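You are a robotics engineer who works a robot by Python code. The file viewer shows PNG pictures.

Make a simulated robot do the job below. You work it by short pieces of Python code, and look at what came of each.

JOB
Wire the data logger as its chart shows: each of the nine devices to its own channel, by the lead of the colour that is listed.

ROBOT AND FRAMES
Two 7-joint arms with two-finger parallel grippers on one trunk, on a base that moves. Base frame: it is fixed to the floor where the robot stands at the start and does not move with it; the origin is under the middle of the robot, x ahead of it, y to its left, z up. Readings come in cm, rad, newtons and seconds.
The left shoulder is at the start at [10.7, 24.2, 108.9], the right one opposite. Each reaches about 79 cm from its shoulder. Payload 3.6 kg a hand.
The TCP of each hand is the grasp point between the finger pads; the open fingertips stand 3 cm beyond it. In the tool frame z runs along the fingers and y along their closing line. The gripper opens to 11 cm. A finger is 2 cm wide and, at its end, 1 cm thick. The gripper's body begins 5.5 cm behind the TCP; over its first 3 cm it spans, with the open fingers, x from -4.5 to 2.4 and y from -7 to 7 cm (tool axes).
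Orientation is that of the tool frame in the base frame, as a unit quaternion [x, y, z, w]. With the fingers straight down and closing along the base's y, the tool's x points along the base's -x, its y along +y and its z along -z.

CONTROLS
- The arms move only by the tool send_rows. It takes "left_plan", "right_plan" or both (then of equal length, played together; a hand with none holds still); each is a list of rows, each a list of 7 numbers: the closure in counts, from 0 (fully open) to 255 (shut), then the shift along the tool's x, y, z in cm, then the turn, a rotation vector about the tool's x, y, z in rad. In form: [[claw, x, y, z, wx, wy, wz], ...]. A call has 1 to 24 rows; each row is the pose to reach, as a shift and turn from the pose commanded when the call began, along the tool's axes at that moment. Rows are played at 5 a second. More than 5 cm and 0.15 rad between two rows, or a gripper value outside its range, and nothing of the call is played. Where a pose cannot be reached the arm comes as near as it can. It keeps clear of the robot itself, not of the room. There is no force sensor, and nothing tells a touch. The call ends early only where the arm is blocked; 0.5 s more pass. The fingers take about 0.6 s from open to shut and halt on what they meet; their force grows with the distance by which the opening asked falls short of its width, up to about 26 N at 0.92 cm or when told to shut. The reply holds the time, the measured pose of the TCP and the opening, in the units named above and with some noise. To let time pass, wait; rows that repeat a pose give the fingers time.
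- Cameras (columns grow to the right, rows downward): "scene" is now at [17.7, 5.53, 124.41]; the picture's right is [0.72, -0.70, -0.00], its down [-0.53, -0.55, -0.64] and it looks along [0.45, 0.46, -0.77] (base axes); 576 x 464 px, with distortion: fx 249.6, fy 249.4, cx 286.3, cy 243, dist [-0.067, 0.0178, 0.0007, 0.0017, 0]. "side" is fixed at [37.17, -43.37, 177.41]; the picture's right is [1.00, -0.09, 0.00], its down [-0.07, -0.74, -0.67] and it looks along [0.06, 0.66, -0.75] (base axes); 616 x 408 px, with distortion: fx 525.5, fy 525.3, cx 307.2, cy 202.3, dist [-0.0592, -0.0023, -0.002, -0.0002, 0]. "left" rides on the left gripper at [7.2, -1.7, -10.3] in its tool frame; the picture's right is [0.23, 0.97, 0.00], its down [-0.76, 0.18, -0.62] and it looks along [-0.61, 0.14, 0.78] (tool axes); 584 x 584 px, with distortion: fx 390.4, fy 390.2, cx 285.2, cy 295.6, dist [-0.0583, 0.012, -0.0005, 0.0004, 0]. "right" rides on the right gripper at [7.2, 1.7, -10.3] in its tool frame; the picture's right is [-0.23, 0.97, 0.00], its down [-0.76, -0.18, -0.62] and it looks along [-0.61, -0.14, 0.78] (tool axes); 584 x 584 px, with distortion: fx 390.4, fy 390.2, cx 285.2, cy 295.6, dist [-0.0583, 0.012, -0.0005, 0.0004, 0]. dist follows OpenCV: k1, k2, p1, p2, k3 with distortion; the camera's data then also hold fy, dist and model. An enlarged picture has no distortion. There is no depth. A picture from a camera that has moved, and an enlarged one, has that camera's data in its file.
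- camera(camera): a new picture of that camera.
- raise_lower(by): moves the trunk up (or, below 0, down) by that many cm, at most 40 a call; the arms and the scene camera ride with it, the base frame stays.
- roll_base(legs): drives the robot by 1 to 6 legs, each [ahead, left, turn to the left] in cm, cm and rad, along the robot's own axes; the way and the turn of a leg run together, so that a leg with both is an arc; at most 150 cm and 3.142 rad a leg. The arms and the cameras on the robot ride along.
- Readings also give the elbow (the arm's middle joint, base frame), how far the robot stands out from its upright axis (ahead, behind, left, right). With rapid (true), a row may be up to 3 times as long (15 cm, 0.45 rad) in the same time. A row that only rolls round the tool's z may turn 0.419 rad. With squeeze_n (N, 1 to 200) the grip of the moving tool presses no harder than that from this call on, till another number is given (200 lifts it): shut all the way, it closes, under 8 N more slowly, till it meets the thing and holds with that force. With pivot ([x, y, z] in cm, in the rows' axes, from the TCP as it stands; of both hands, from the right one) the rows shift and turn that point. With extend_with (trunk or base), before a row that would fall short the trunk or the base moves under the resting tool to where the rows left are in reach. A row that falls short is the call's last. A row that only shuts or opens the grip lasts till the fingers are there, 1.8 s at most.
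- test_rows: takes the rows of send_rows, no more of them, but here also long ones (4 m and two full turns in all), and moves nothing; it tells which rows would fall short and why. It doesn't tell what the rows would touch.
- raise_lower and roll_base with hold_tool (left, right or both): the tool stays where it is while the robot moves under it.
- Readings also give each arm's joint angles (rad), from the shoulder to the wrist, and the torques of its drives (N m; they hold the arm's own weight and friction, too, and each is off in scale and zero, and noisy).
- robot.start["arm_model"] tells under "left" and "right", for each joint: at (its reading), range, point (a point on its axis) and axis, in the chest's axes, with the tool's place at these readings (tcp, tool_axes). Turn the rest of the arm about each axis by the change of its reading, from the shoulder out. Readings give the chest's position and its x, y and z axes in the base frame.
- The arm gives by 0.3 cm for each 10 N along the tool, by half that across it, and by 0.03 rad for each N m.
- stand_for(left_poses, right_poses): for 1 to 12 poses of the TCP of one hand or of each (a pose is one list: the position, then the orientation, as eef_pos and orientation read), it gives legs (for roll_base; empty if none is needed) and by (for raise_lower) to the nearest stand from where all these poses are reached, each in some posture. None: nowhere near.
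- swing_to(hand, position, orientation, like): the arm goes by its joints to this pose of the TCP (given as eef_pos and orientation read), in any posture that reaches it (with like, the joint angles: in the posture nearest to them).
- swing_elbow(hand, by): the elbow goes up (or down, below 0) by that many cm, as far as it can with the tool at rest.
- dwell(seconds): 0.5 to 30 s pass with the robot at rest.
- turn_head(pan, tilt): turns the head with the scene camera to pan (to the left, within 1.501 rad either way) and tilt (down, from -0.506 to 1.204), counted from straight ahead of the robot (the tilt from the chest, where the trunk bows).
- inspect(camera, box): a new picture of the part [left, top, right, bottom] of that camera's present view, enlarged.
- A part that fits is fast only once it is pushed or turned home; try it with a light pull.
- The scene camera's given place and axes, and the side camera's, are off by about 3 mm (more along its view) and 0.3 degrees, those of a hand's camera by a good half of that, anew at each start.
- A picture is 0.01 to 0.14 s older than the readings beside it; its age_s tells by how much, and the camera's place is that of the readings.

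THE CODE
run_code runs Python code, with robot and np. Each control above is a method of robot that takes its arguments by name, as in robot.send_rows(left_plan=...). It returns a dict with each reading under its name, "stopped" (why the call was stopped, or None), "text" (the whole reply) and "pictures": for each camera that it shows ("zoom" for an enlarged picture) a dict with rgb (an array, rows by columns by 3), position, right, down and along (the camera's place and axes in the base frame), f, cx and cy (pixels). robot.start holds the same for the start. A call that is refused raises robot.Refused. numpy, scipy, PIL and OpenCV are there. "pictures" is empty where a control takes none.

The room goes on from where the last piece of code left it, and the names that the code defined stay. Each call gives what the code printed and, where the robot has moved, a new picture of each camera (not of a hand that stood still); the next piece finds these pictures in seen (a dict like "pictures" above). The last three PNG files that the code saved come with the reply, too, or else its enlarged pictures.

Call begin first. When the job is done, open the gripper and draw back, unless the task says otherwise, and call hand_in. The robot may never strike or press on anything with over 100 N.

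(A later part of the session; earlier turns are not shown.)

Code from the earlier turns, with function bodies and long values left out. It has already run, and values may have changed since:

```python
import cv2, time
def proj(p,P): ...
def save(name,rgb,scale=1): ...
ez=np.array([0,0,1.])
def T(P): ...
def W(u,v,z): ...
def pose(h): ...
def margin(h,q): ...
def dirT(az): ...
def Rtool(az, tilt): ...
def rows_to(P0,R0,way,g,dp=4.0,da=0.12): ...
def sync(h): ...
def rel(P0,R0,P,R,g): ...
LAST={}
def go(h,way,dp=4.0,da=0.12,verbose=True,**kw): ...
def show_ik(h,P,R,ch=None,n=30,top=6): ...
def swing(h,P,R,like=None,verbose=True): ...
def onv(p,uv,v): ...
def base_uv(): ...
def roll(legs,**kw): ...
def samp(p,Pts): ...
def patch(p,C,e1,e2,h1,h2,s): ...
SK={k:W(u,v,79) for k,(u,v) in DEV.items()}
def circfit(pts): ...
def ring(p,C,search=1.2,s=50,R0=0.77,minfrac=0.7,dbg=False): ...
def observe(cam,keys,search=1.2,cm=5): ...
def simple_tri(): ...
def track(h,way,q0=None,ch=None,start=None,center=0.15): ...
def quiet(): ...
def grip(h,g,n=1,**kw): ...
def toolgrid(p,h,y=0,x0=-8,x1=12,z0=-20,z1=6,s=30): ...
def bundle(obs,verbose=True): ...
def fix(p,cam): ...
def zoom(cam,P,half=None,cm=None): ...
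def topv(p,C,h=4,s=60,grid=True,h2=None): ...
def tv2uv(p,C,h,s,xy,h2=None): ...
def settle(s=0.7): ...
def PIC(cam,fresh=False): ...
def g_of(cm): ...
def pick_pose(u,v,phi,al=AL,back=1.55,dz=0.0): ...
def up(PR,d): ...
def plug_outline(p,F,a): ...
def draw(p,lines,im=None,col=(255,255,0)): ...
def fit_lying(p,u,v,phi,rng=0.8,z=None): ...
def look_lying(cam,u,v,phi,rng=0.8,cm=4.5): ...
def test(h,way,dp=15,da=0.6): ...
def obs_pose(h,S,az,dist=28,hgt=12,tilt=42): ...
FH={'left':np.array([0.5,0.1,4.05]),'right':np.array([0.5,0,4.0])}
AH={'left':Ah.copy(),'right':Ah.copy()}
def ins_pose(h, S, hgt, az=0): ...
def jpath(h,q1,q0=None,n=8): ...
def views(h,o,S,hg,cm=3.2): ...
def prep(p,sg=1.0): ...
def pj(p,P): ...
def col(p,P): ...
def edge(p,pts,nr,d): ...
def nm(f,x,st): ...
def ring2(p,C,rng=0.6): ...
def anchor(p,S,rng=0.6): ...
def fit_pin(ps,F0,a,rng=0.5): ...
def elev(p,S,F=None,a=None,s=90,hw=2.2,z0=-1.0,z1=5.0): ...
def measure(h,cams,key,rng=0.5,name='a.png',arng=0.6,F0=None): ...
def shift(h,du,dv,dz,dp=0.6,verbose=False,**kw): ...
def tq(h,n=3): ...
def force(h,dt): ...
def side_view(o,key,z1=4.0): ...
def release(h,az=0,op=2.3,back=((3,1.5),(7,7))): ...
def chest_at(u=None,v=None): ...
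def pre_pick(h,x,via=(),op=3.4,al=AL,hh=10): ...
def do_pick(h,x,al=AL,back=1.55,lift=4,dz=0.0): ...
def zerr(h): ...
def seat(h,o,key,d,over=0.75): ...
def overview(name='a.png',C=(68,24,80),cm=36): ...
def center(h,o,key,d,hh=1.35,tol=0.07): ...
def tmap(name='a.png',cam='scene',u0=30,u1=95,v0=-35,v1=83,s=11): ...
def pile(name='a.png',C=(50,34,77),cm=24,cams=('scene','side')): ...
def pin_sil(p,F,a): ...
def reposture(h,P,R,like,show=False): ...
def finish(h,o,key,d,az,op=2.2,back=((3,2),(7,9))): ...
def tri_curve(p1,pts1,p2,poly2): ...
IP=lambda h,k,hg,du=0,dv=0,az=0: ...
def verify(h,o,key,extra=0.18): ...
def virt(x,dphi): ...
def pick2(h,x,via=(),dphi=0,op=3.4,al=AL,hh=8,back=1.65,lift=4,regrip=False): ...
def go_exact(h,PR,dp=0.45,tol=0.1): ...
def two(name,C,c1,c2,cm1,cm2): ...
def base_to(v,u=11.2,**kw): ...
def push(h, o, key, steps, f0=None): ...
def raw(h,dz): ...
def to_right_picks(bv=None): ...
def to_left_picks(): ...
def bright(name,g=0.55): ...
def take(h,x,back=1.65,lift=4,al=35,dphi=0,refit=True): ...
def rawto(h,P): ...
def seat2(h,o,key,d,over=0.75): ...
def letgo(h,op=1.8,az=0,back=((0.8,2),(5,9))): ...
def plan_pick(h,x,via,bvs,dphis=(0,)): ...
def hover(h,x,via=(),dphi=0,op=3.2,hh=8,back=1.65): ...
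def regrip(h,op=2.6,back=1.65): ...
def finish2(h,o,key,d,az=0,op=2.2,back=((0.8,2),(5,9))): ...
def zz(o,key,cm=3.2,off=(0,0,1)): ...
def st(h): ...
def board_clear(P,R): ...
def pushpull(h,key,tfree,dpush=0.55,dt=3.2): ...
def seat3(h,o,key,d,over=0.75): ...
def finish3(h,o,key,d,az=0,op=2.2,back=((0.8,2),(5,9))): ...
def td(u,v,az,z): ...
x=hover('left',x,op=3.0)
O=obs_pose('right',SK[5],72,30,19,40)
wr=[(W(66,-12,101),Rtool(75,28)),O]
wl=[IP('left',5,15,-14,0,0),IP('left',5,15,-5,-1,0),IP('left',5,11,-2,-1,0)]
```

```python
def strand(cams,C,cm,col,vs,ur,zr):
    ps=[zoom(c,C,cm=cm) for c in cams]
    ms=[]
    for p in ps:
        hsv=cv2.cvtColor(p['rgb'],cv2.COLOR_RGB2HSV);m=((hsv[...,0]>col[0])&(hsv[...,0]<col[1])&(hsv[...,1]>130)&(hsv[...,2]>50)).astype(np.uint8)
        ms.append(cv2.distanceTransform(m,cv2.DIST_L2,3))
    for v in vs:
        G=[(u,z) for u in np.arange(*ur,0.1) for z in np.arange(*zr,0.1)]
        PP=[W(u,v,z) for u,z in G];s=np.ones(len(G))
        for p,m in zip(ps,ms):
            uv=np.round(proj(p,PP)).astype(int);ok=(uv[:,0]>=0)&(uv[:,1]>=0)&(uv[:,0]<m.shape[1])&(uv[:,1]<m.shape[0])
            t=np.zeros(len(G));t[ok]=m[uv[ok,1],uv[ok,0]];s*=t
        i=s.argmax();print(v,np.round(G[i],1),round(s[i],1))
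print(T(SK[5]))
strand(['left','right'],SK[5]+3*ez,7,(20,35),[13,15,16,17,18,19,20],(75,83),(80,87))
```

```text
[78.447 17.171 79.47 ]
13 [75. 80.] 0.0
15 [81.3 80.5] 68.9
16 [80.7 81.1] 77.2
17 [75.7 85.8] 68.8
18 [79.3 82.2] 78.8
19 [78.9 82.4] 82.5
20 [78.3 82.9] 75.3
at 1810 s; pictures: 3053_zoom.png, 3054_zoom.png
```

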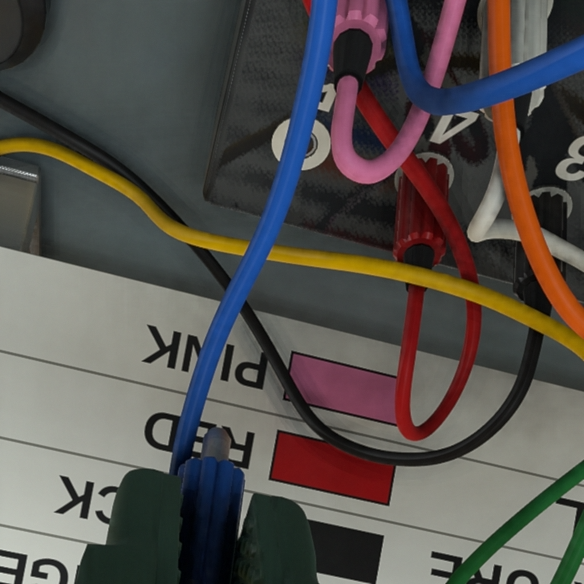

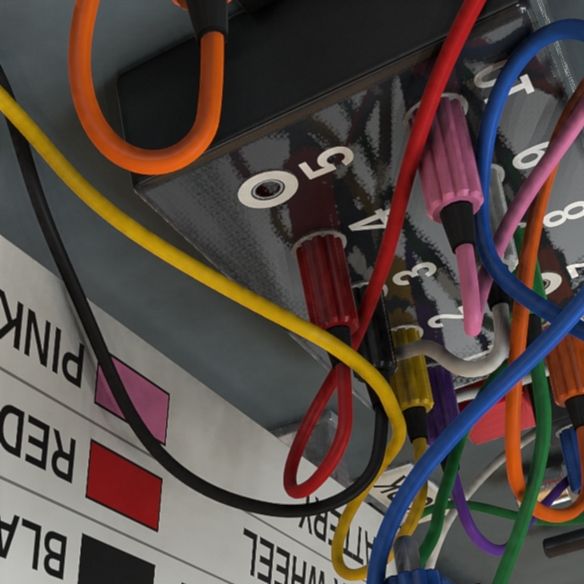

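```python
go('left',[IP('left',5,7,-0.8,-0.3,0),IP('left',5,3.5,-0.6,0,0),IP('left',5,2,-0.1,0,0)],dp=1);settle()
d=measure('left',['left','right'],5,0.7)
save('b.png',np.hstack([zz('right',5,cm=6,off=(0,0,2)),cv2.resize(zz('left',5,cm=4,off=(0,0,1.5)),(584,584))]));bright('b.png',0.75);bright('a.png',0.75)
```

```text
left at [76.45  17.049 85.39 ] err [-0.007 -0.122  0.266] 0.004 gap 1.17 q [ 1.908  0.    -2.093  1.26  -2.286  1.131 -1.927]
offset [-1.02 -0.95  1.99] score 1.14 model [-0.13 -0.15  2.3 ] anch [(array([-1.16, -0.46,  0.  ]), np.float64(1.078), np.float64(1.06)), (array([-0.1 , -0.07,  0.  ]), np.float64(1.0), np.float64(2.21))]
at 1813 s; pictures: scene, left, side, b.png, a.png
```

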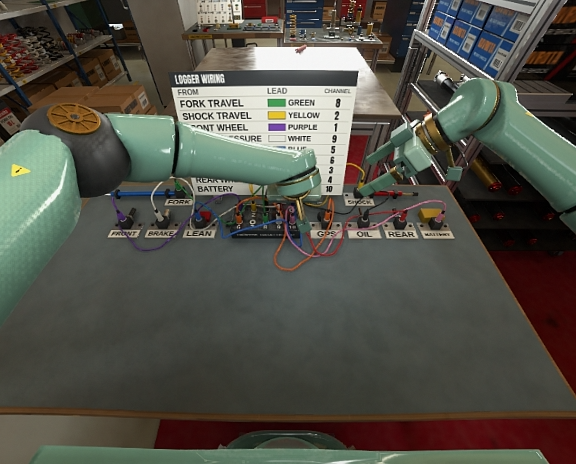

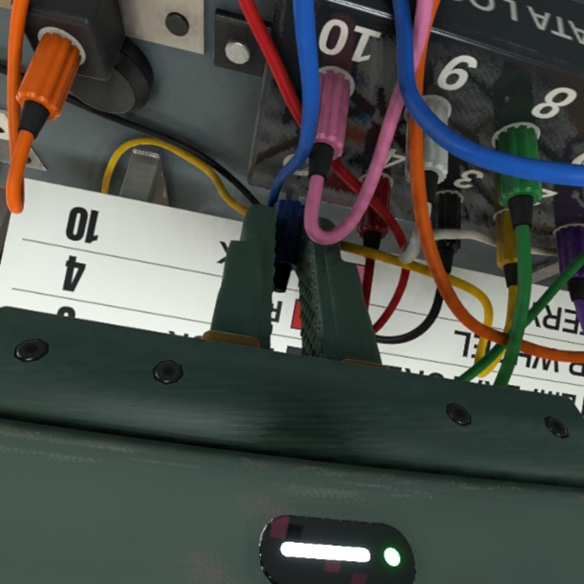

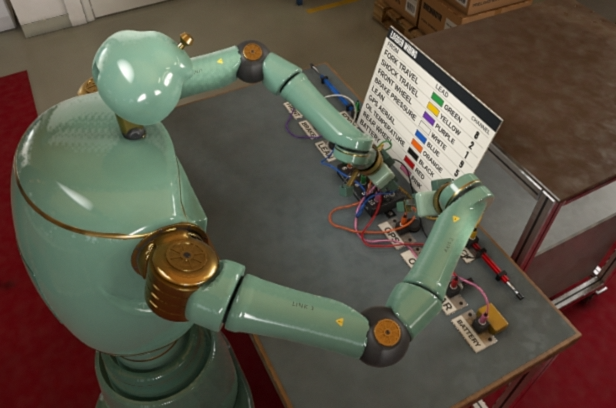

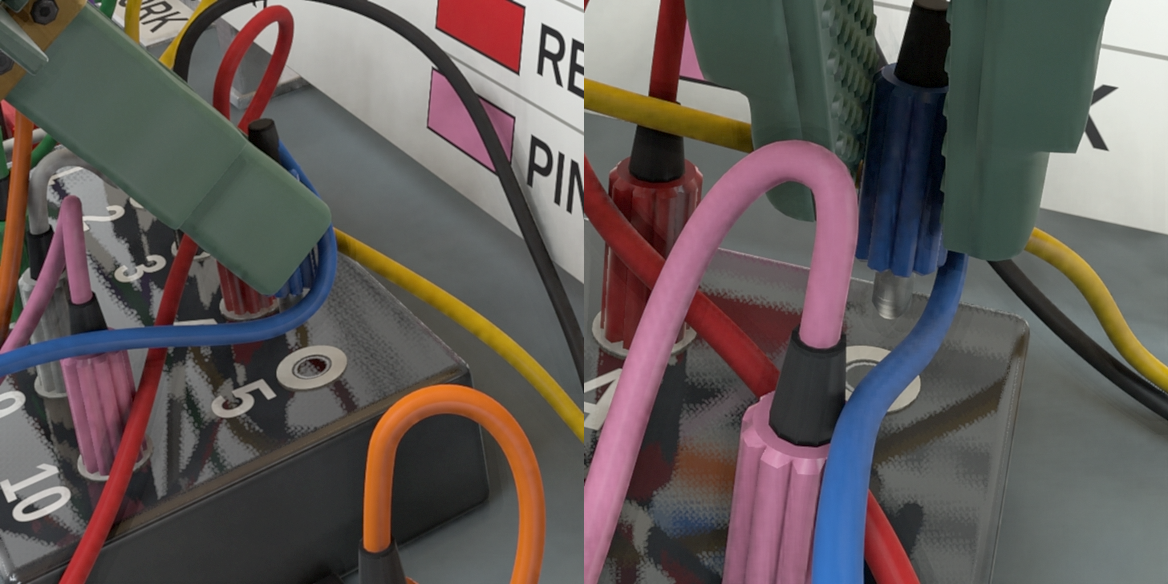

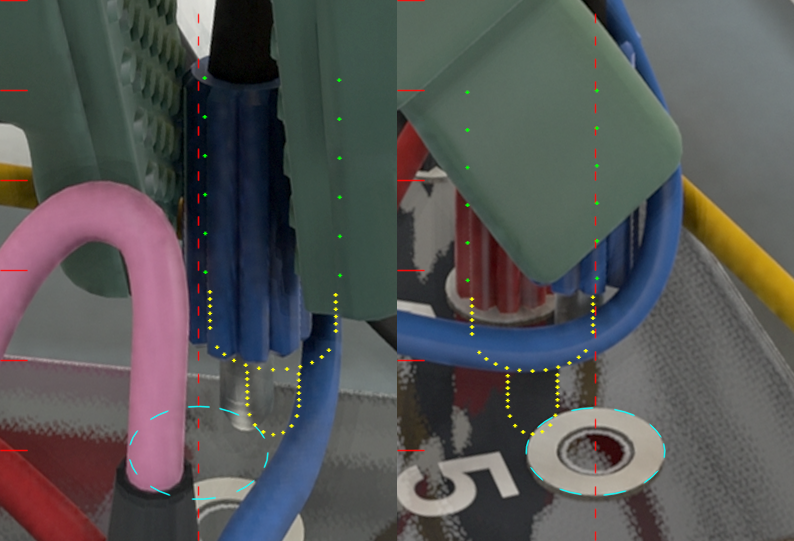

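```python
go('left',[IP('left',5,2,0.8,-1.0,0)],dp=0.7);settle()
save('b.png',np.hstack([zz('right',5,cm=4,off=(0,0,2)),cv2.resize(zz('left',5,cm=3.5,off=(0,0,1.5)),(584,584))]));bright('b.png',0.75)
```

```text
left at [77.178 15.978 85.16 ] err [-0.179 -0.193  0.036] 0.005 gap 1.17 q [ 1.885 -0.042 -2.084  1.175 -2.257  1.124 -1.972]
at 1815 s; pictures: scene, left, side, b.png
```

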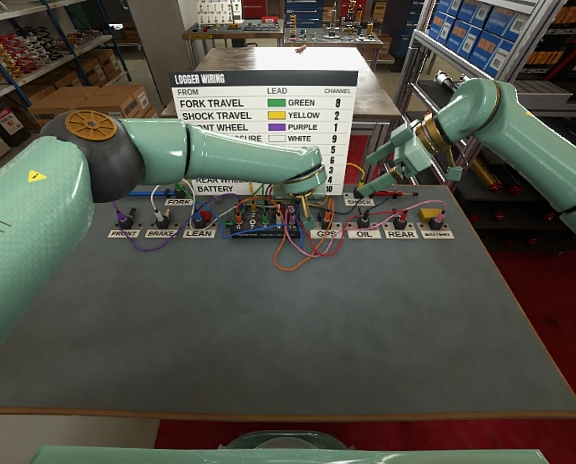

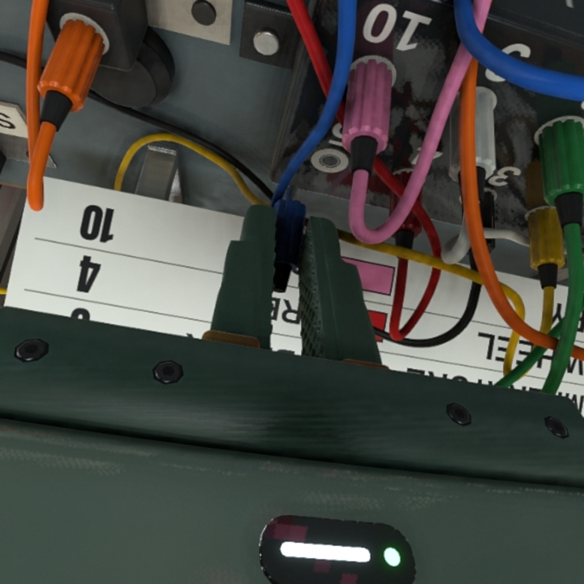

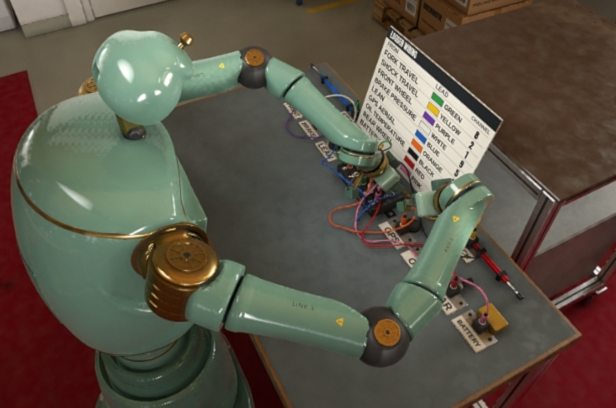

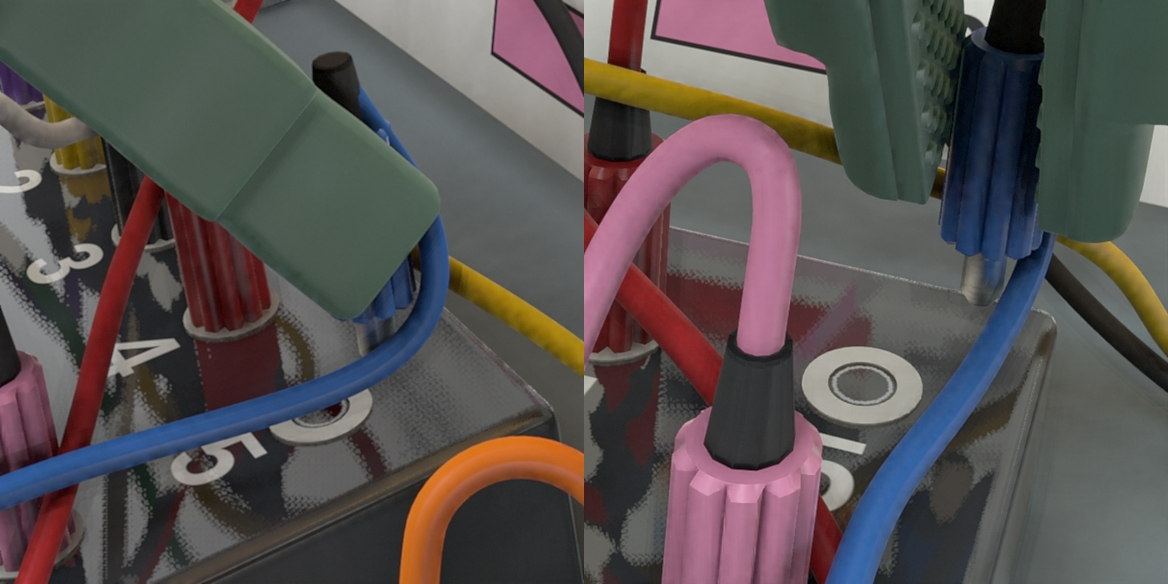

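```python
ANC5={'right':np.array([-0.1,-0.07,0])}
p=anchor(zoom('left',SK[5]+1.5*ez,cm=3.6),SK[5],0.6);print(p['anch']);ANC5['left']=p['anch'][0]
def meas5(name='a.png',fit=True,rng=0.3):
    settle();S=SK[5];P,R=pose('left');Fn=P+R@FH['left'];a=R@AH['left']
    ps=[]
    for c in('left','right'):
        p=dict(zoom(c,(S+Fn)/2+0.7*ez,cm=3.6));p['position']=p['position']+W(*ANC5[c]);p['anch']=(ANC5[c],1,1);ps.append(p)
    F=Fn+W(*ANC5['left']);v=0
    if fit: F,v=fit_pin(ps,F,a,rng)
    d=T(F-S);print('offset',d.round(2),round(v,2),'model',T(Fn+W(*ANC5['left'])-S).round(2))
    LAST['ps']=ps;LAST['F']=F
    save(name,np.hstack([elev(p,S,F,a,z1=4.5) for p in ps]));bright(name,0.75);return d
d=meas5('b.png')
shift('left',0,0,1.15-d[2],dp=0.5)
shift('left',-d[0]+0.1,-d[1]-0.1,0,dp=0.4)
d=meas5()
```

```text
(array([-0.13, -0.07,  0.  ]), np.float64(1.001), np.float64(2.21))
offset [ 0.7  -1.27  2.09] 1.27 model [ 0.49 -1.28  2.05]
offset [0.11 0.05 1.2 ] 1.23 model [-0.    0.03  1.3 ]
at 1817 s; pictures: scene, left, side, b.png, a.png
```

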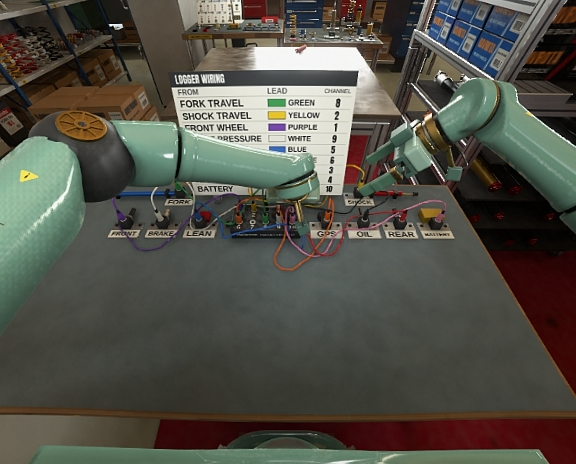

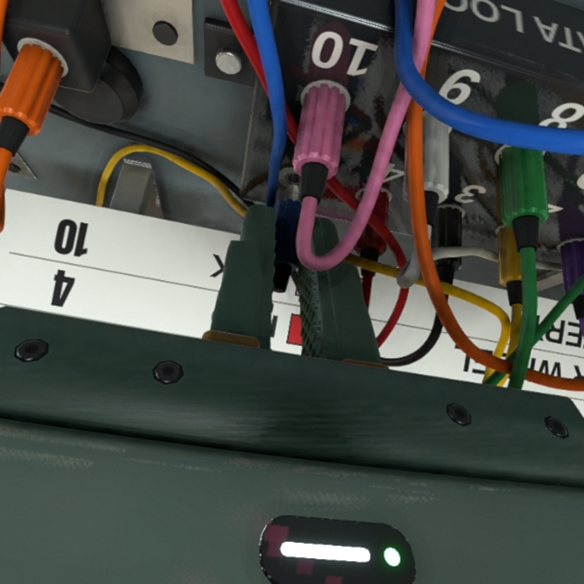

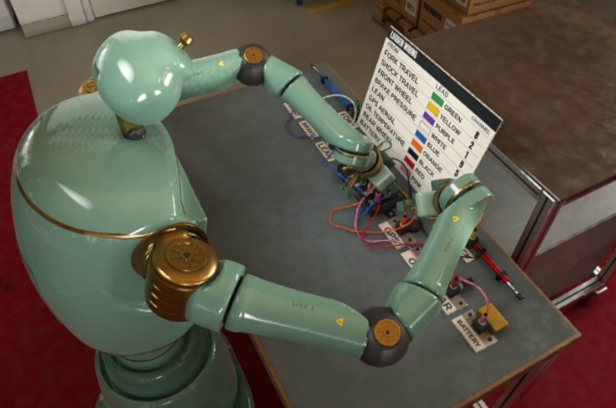

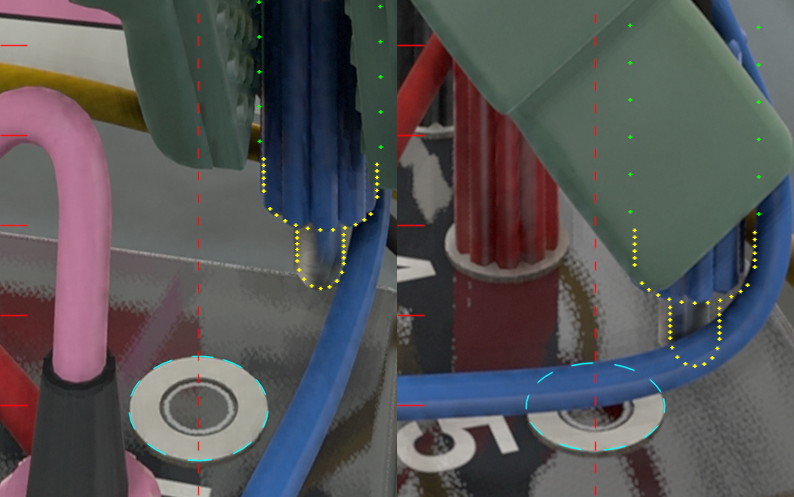

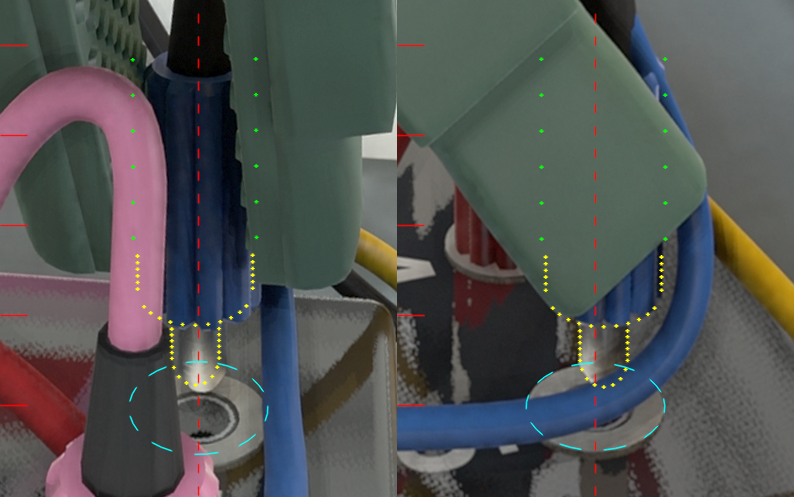

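```python
ok=seat3('left','right',5,np.array([0.07,0.0,1.27]));bright('a.png',0.75)
```

```text
asked 0.40 face at 0.63 gap 1.17 dtorque -3.4
 asked -0.55 face at 0.13 gap 1.17 dtorque -6.7
 asked -0.75 face at -0.08 gap 1.17 dtorque -7.1
 asked -1.00 face at -0.09 gap 1.17 dtorque -8.4
 asked 0.19 face at 0.08 gap 1.17 dtorque 2.8
 asked -1.00 face at -0.09 gap 1.17 dtorque -8.3
 asked -0.14 face at -0.06 gap 1.17 dtorque -1.1
NOT SURE
at 1827 s; pictures: scene, left, side, a.png
```

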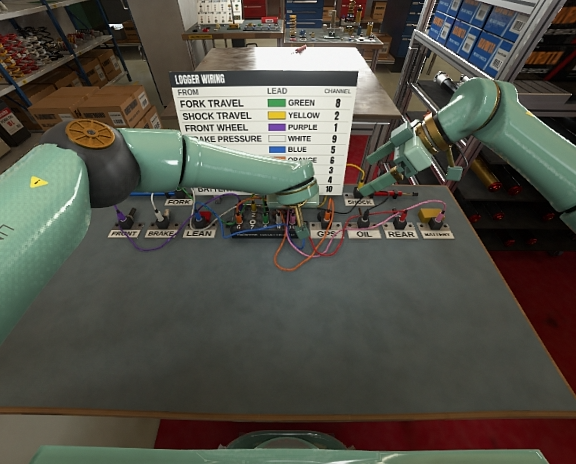

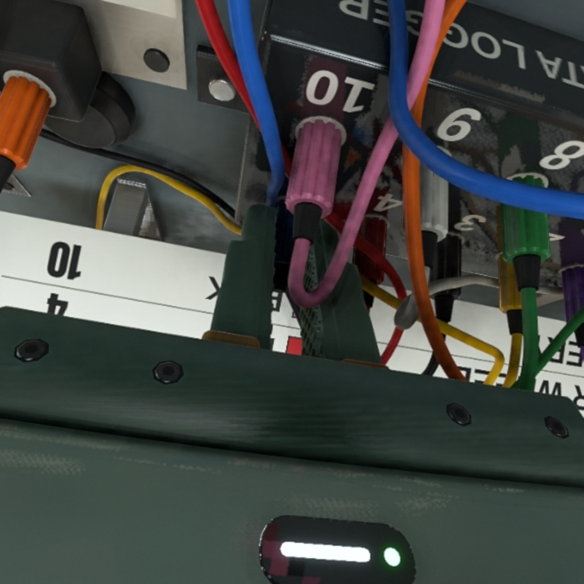

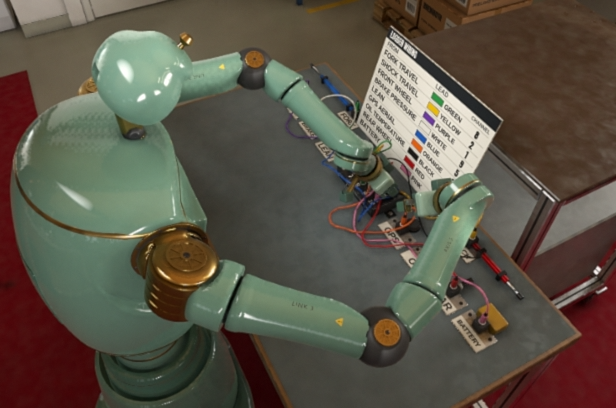

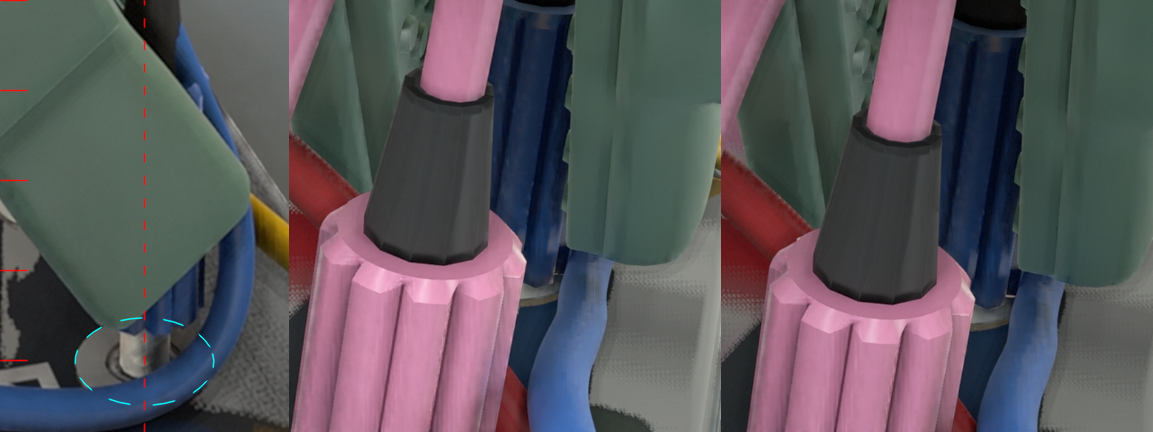

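```python
letgo('left',1.9,0,((0.5,1.0),(1.8,3),(6,10)))
save('a.png',np.hstack([zz('right',5,cm=4,off=(0,0,1.5)),cv2.resize(zz('left',5,cm=4,off=(0,0,1.5)),(584,584))]));bright('a.png',0.75)
```

```text
left grip 210 gap 1.97
left at [70.597 17.441 92.92 ] err [-0.108  0.103  0.144] 0.005 gap 1.97 q [ 2.122  0.089 -2.044  1.602 -2.274  1.293 -1.84 ]
at 1832 s; pictures: scene, left, side, a.png
```

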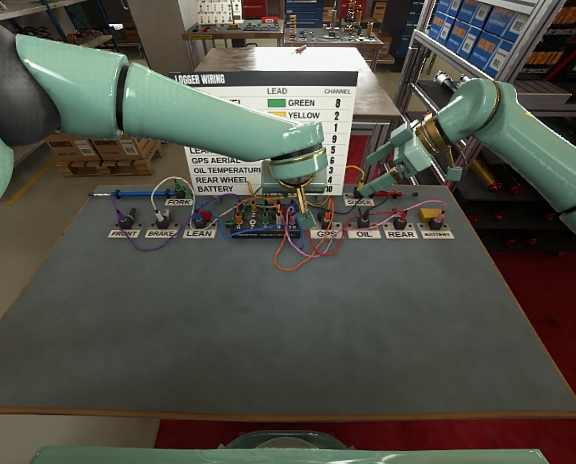

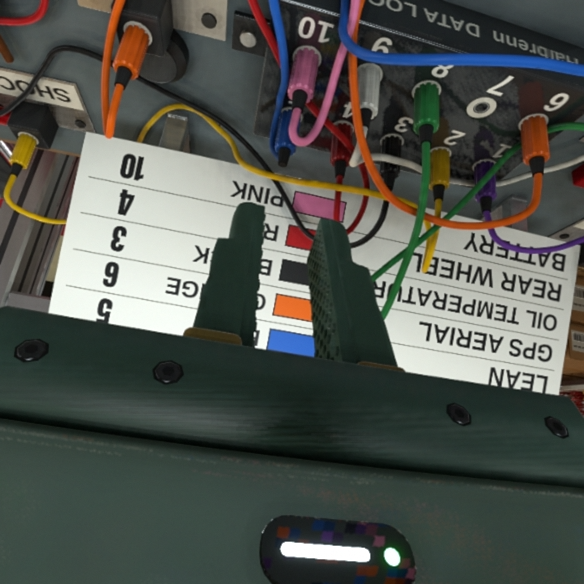

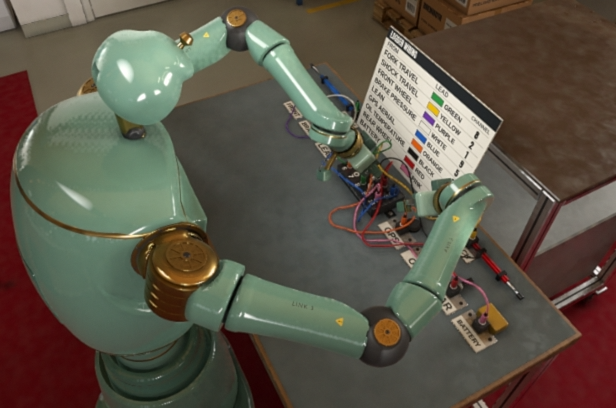

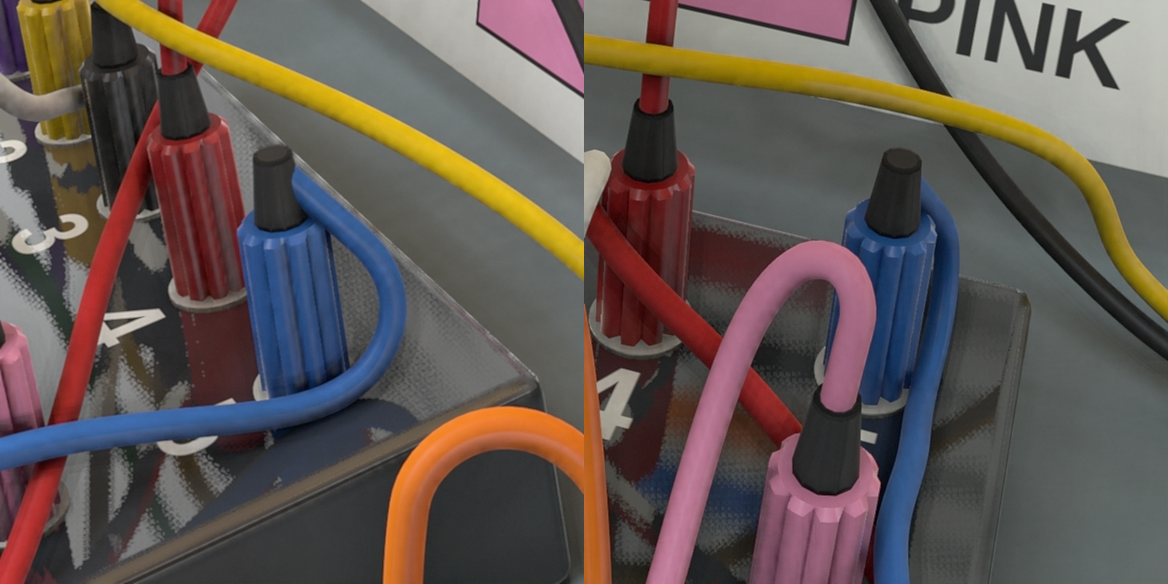

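```python
print(list(SK.keys()))
go('right',[(W(68,-10,102),Rtool(75,28))]);
wl=[(W(66,22,96),Rtool(0,45))];O=obs_pose('left',SK[7]*0.5+SK[3]*0.5,0,22,12,52);print(T(O[0]),track('left',wl+[O]))
```

```text
['FRONT', 'BRAKE', 'LEAN', 'GPS', 'OIL', 'REAR', 'BATTERY', 'FORK', 'SHOCK', 1, 2, 3, 4, 5, 6, 7, 8, 9, 10]
right at [ 67.926 -10.063 102.14 ] err [-0.074 -0.063  0.14 ] 0.009 gap 10.99 q [ 1.677  0.998 -1.143  1.573 -1.895  1.841  1.855]
[66.727 27.355 90.802] (array([ 2.256,  0.257, -2.355,  2.097, -2.842,  1.357, -1.292]), 0.02, np.float64(121.5), np.float64(1.26))
at 1833 s; pictures: scene, right, side
```

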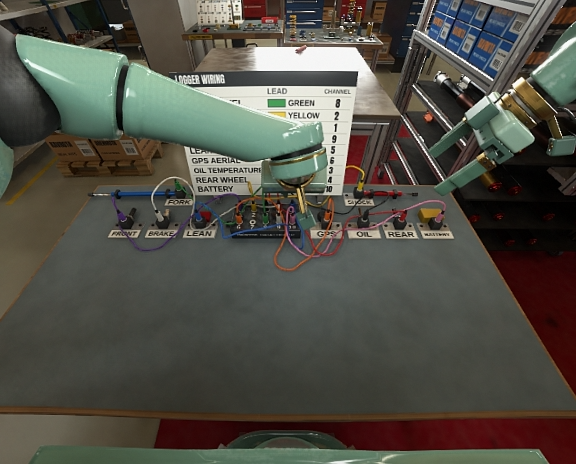

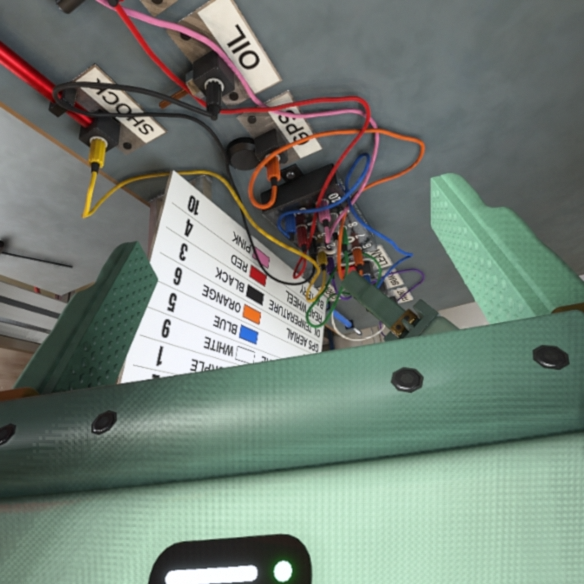

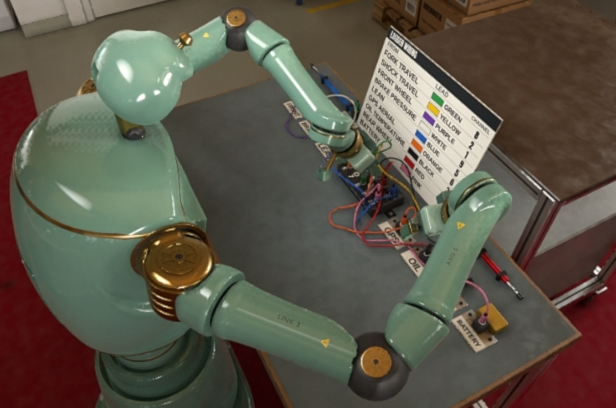

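```python
grip('left',g_of(4))
wl=[(W(66,20,96),Rtool(0,35)),(W(64,27,92),Rtool(0,38))];print(track('left',wl));go('left',wl);settle()
def chk(cam,keys,name,anc=None,cm=3.0,nc=5,s=70):
    ims=[]
    for k in keys:
        S=SK[k];p=dict(zoom(cam,S+1.5*ez,cm=cm))
        if anc is not None: p['position']=p['position']+W(*anc)
        p['rgb']=(255*(p['rgb']/255.)**0.7).astype(np.uint8)
        d=S-p['position'];d[2]=0;d/=np.linalg.norm(d);e=np.cross(d,ez)
        im=np.ascontiguousarray(patch(p,S+1.5*ez,e,-ez,1.9,2.6,s))
        cv2.putText(im,str(k),(4,18),0,0.6,(0,255,255),2)
        for z in(0,2.6): y=int((4.1-z)*s);cv2.line(im,(0,y),(25,y),(0,255,255),1);cv2.line(im,(im.shape[1]-25,y),(im.shape[1],y),(0,255,255),1)
        ims.append(im)
    while len(ims)%nc: ims.append(np.zeros_like(ims[0]))
    save(name,np.vstack([np.hstack(ims[i:i+nc]) for i in range(0,len(ims),nc)]))
p=anchor(zoom('left',SK[7],cm=3),SK[7]);print(p['anch'])
chk('left',range(1,11),'a.png',p['anch'][0])
```

```text
left grip 161 gap 4.08
(array([ 2.197,  0.398, -2.123,  2.102, -2.548,  1.38 , -1.642]), 0.31, np.float64(120.6), np.float64(0.0))
left at [64.008 26.612 92.19 ] err [ 0.008 -0.388  0.19 ] 0.004 gap 4.08 q [ 2.189  0.377 -2.145  2.086 -2.546  1.354 -1.614]
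(array([-0.22, -0.12,  0.  ]), np.float64(1.001), np.float64(2.7))
at 1836 s; pictures: scene, left, side, a.png
```

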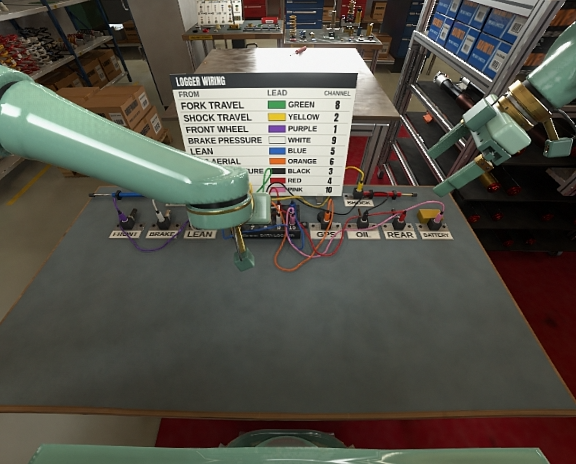

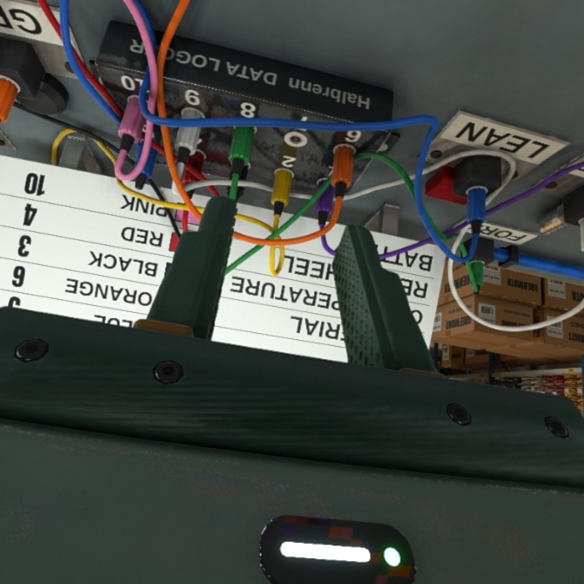

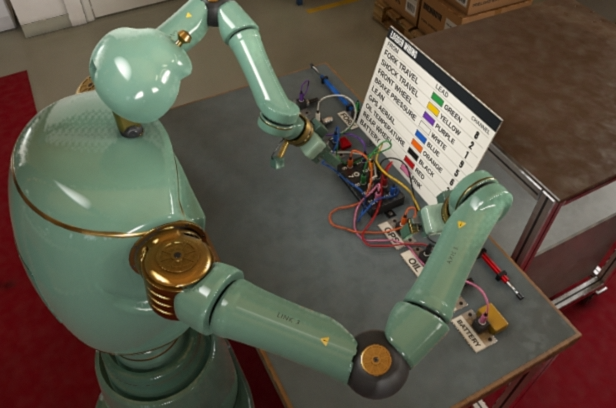

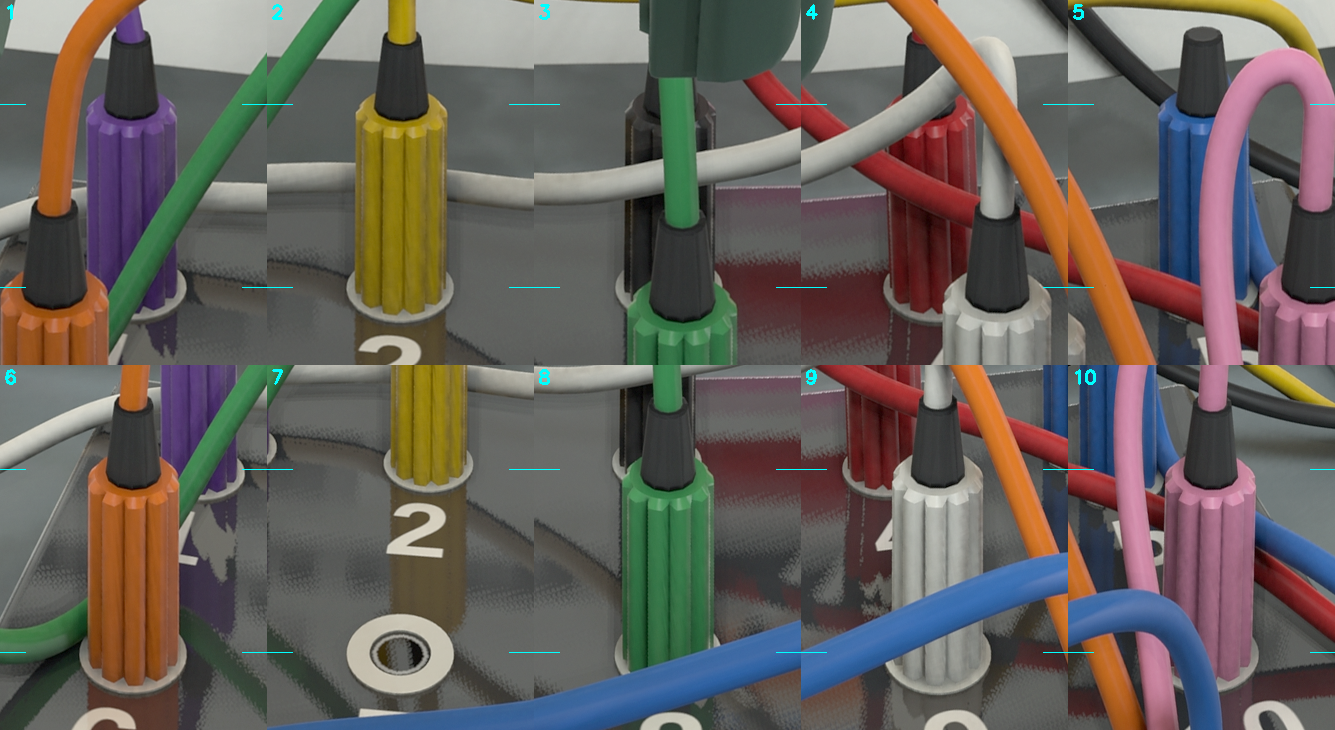

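```python
wl=[(W(62,34,95),Rtool(0,35)),(W(60,50,94),Rtool(5,35))];print(track('left',wl));go('left',wl);settle()
grip('left',0)
chk('left',['FRONT','BRAKE','FORK','LEAN'],'a.png',None,nc=4)
O=obs_pose('right',SK['OIL']*0.5+SK['REAR']*0.5,45,30,17,35);wr=[(W(62,-16,102),Rtool(60,30)),O];print(T(O[0]),track('right',wr))
```

```text
(array([ 2.01 ,  1.307, -1.867,  2.335, -2.583,  1.45 , -2.324]), 0.17, np.float64(112.5), np.float64(0.0))
left at [59.697 49.674 94.12 ] err [-0.303 -0.326  0.12 ] 0.003 gap 4.08 q [ 2.34   1.253 -2.238  2.347 -2.539  1.344 -2.203]
left grip 0 gap 11.0
[ 64.185 -21.209  91.522] (array([ 1.357,  1.422, -1.194,  1.791, -1.671,  1.147,  2.314]), 0.67, np.float64(108.6), np.float64(0.0))
at 1840 s; pictures: scene, left, side, a.png
```

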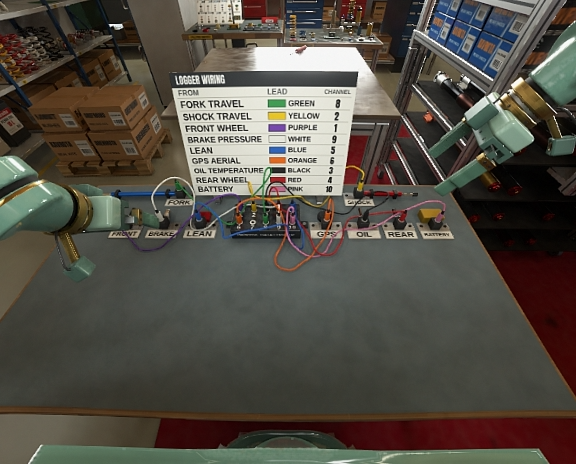

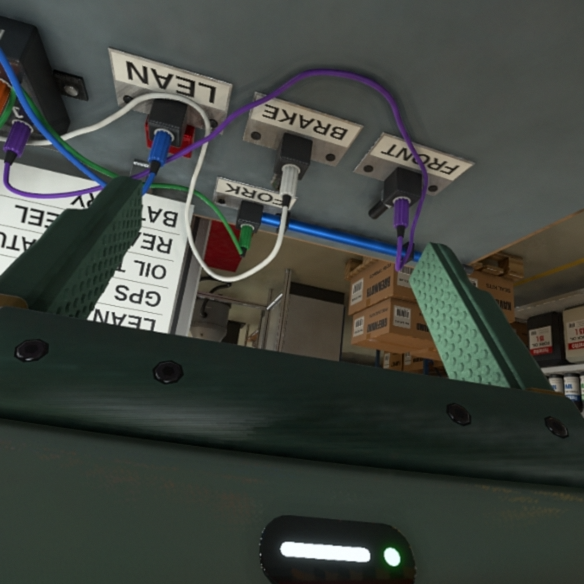

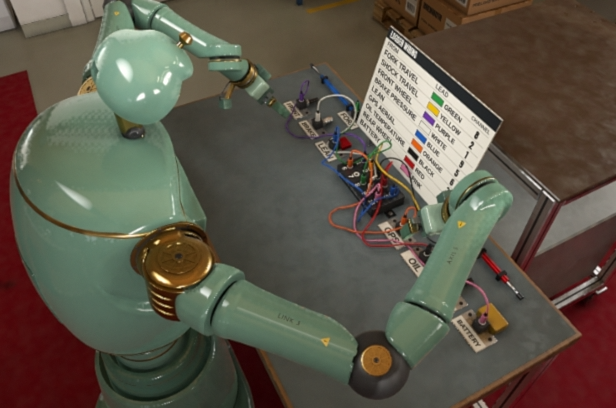

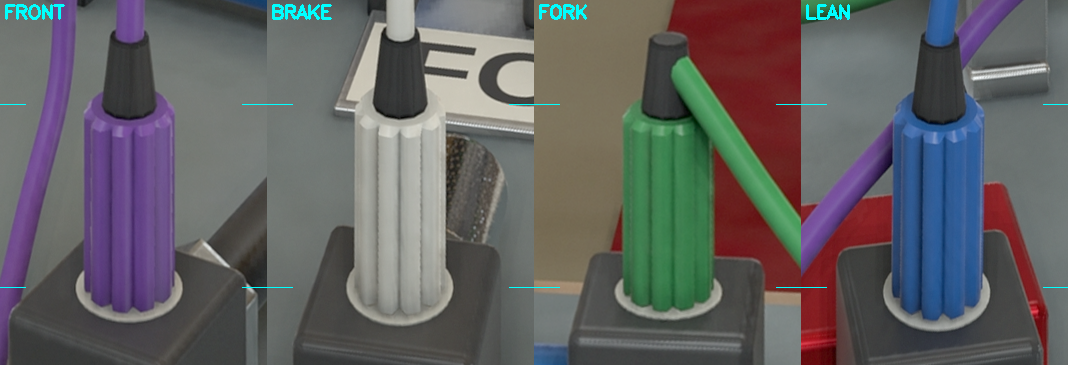

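```python
go('left',[(W(56,54,103),Rtool(5,20))],verbose=False)
O=obs_pose('right',SK['OIL']*0.5+SK['REAR']*0.5,35,32,20,35);wr=[(W(62,-16,102),Rtool(60,30)),O];t=track('right',wr);print(T(O[0]),t)
if t[3]<0.3: go('right',wr)
settle()
chk('right',['GPS','SHOCK','OIL','REAR','BATTERY'],'a.png',None,nc=5)
```

```text
[ 60.281 -20.117  94.522] (array([ 1.379,  1.568, -1.172,  2.047, -1.793,  1.112,  2.685]), 0.32, np.float64(109.9), np.float64(0.0))
right at [ 60.13  -20.256  94.78 ] err [-0.152 -0.139  0.258] 0.001 gap 10.99 q [ 1.278  1.576 -1.075  2.049 -1.789  1.107  2.683]
at 1844 s; pictures: scene, right, left, side, a.png
```

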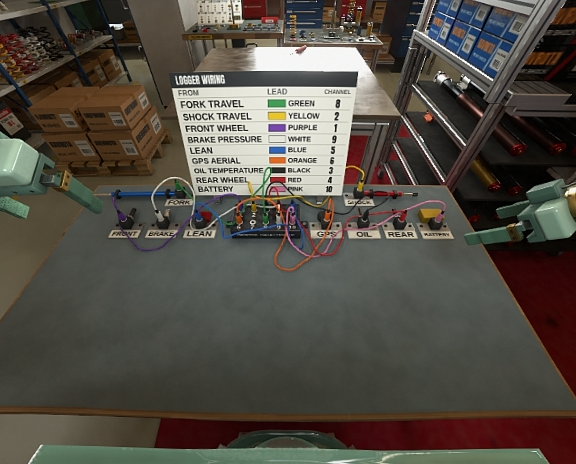

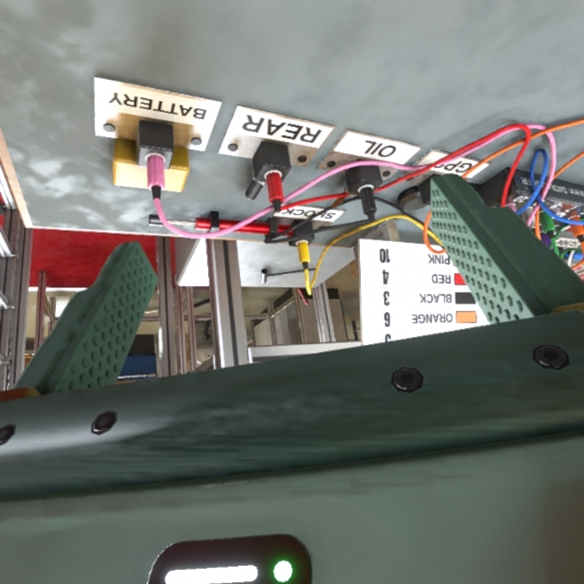

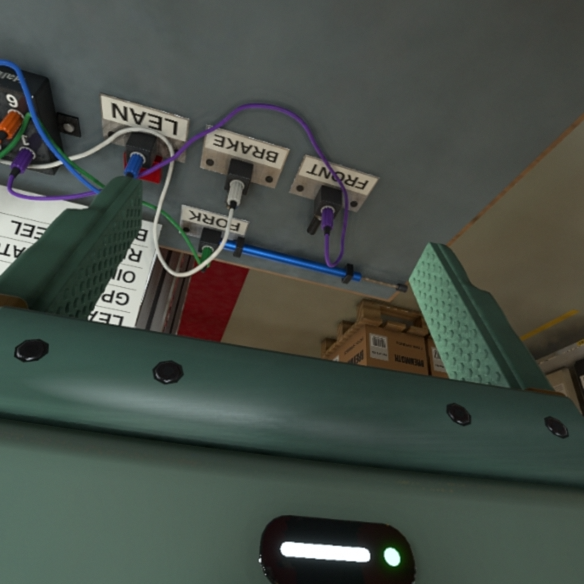

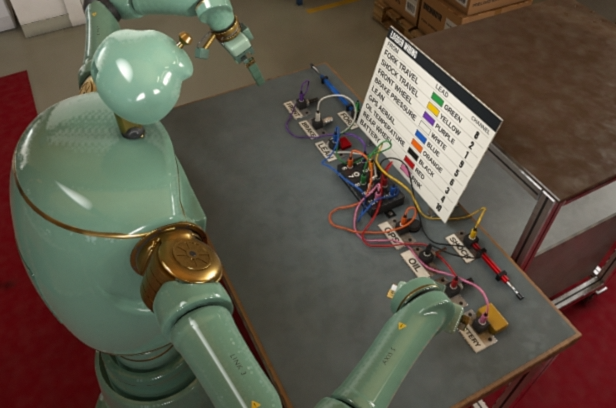

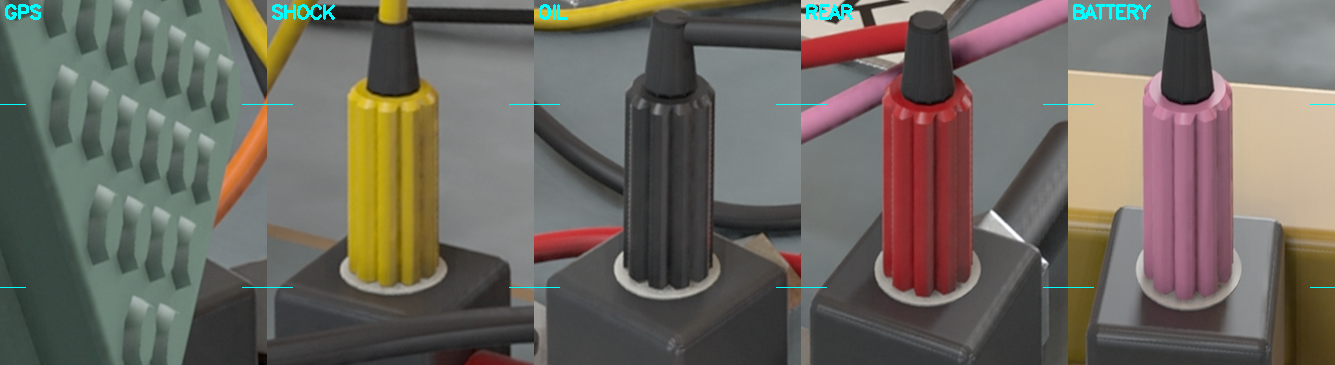

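```python
go('right',[(W(58,-16,100),Rtool(52,30))]);settle()
chk('right',['GPS'],'b.png',None,nc=1)
go('right',[(W(54,-20,106),Rtool(65,15))]);robot.dwell(seconds=4)
z=zoom('scene',W(88,24,93),cm=24);save('c.png',z['rgb'])
tmap()
```

```text
right at [ 57.926 -15.97  100.43 ] err [-0.074  0.03   0.43 ] 0.006 gap 10.99 q [ 1.419  1.471 -0.977  2.065 -1.791  1.525  2.379]
right at [ 54.058 -20.09  106.27 ] err [ 0.058 -0.09   0.27 ] 0.005 gap 10.99 q [ 1.653  1.421 -0.962  1.963 -2.054  2.229  1.841]
at 1851 s; pictures: scene, right, side, b.png, c.png, a.png
```

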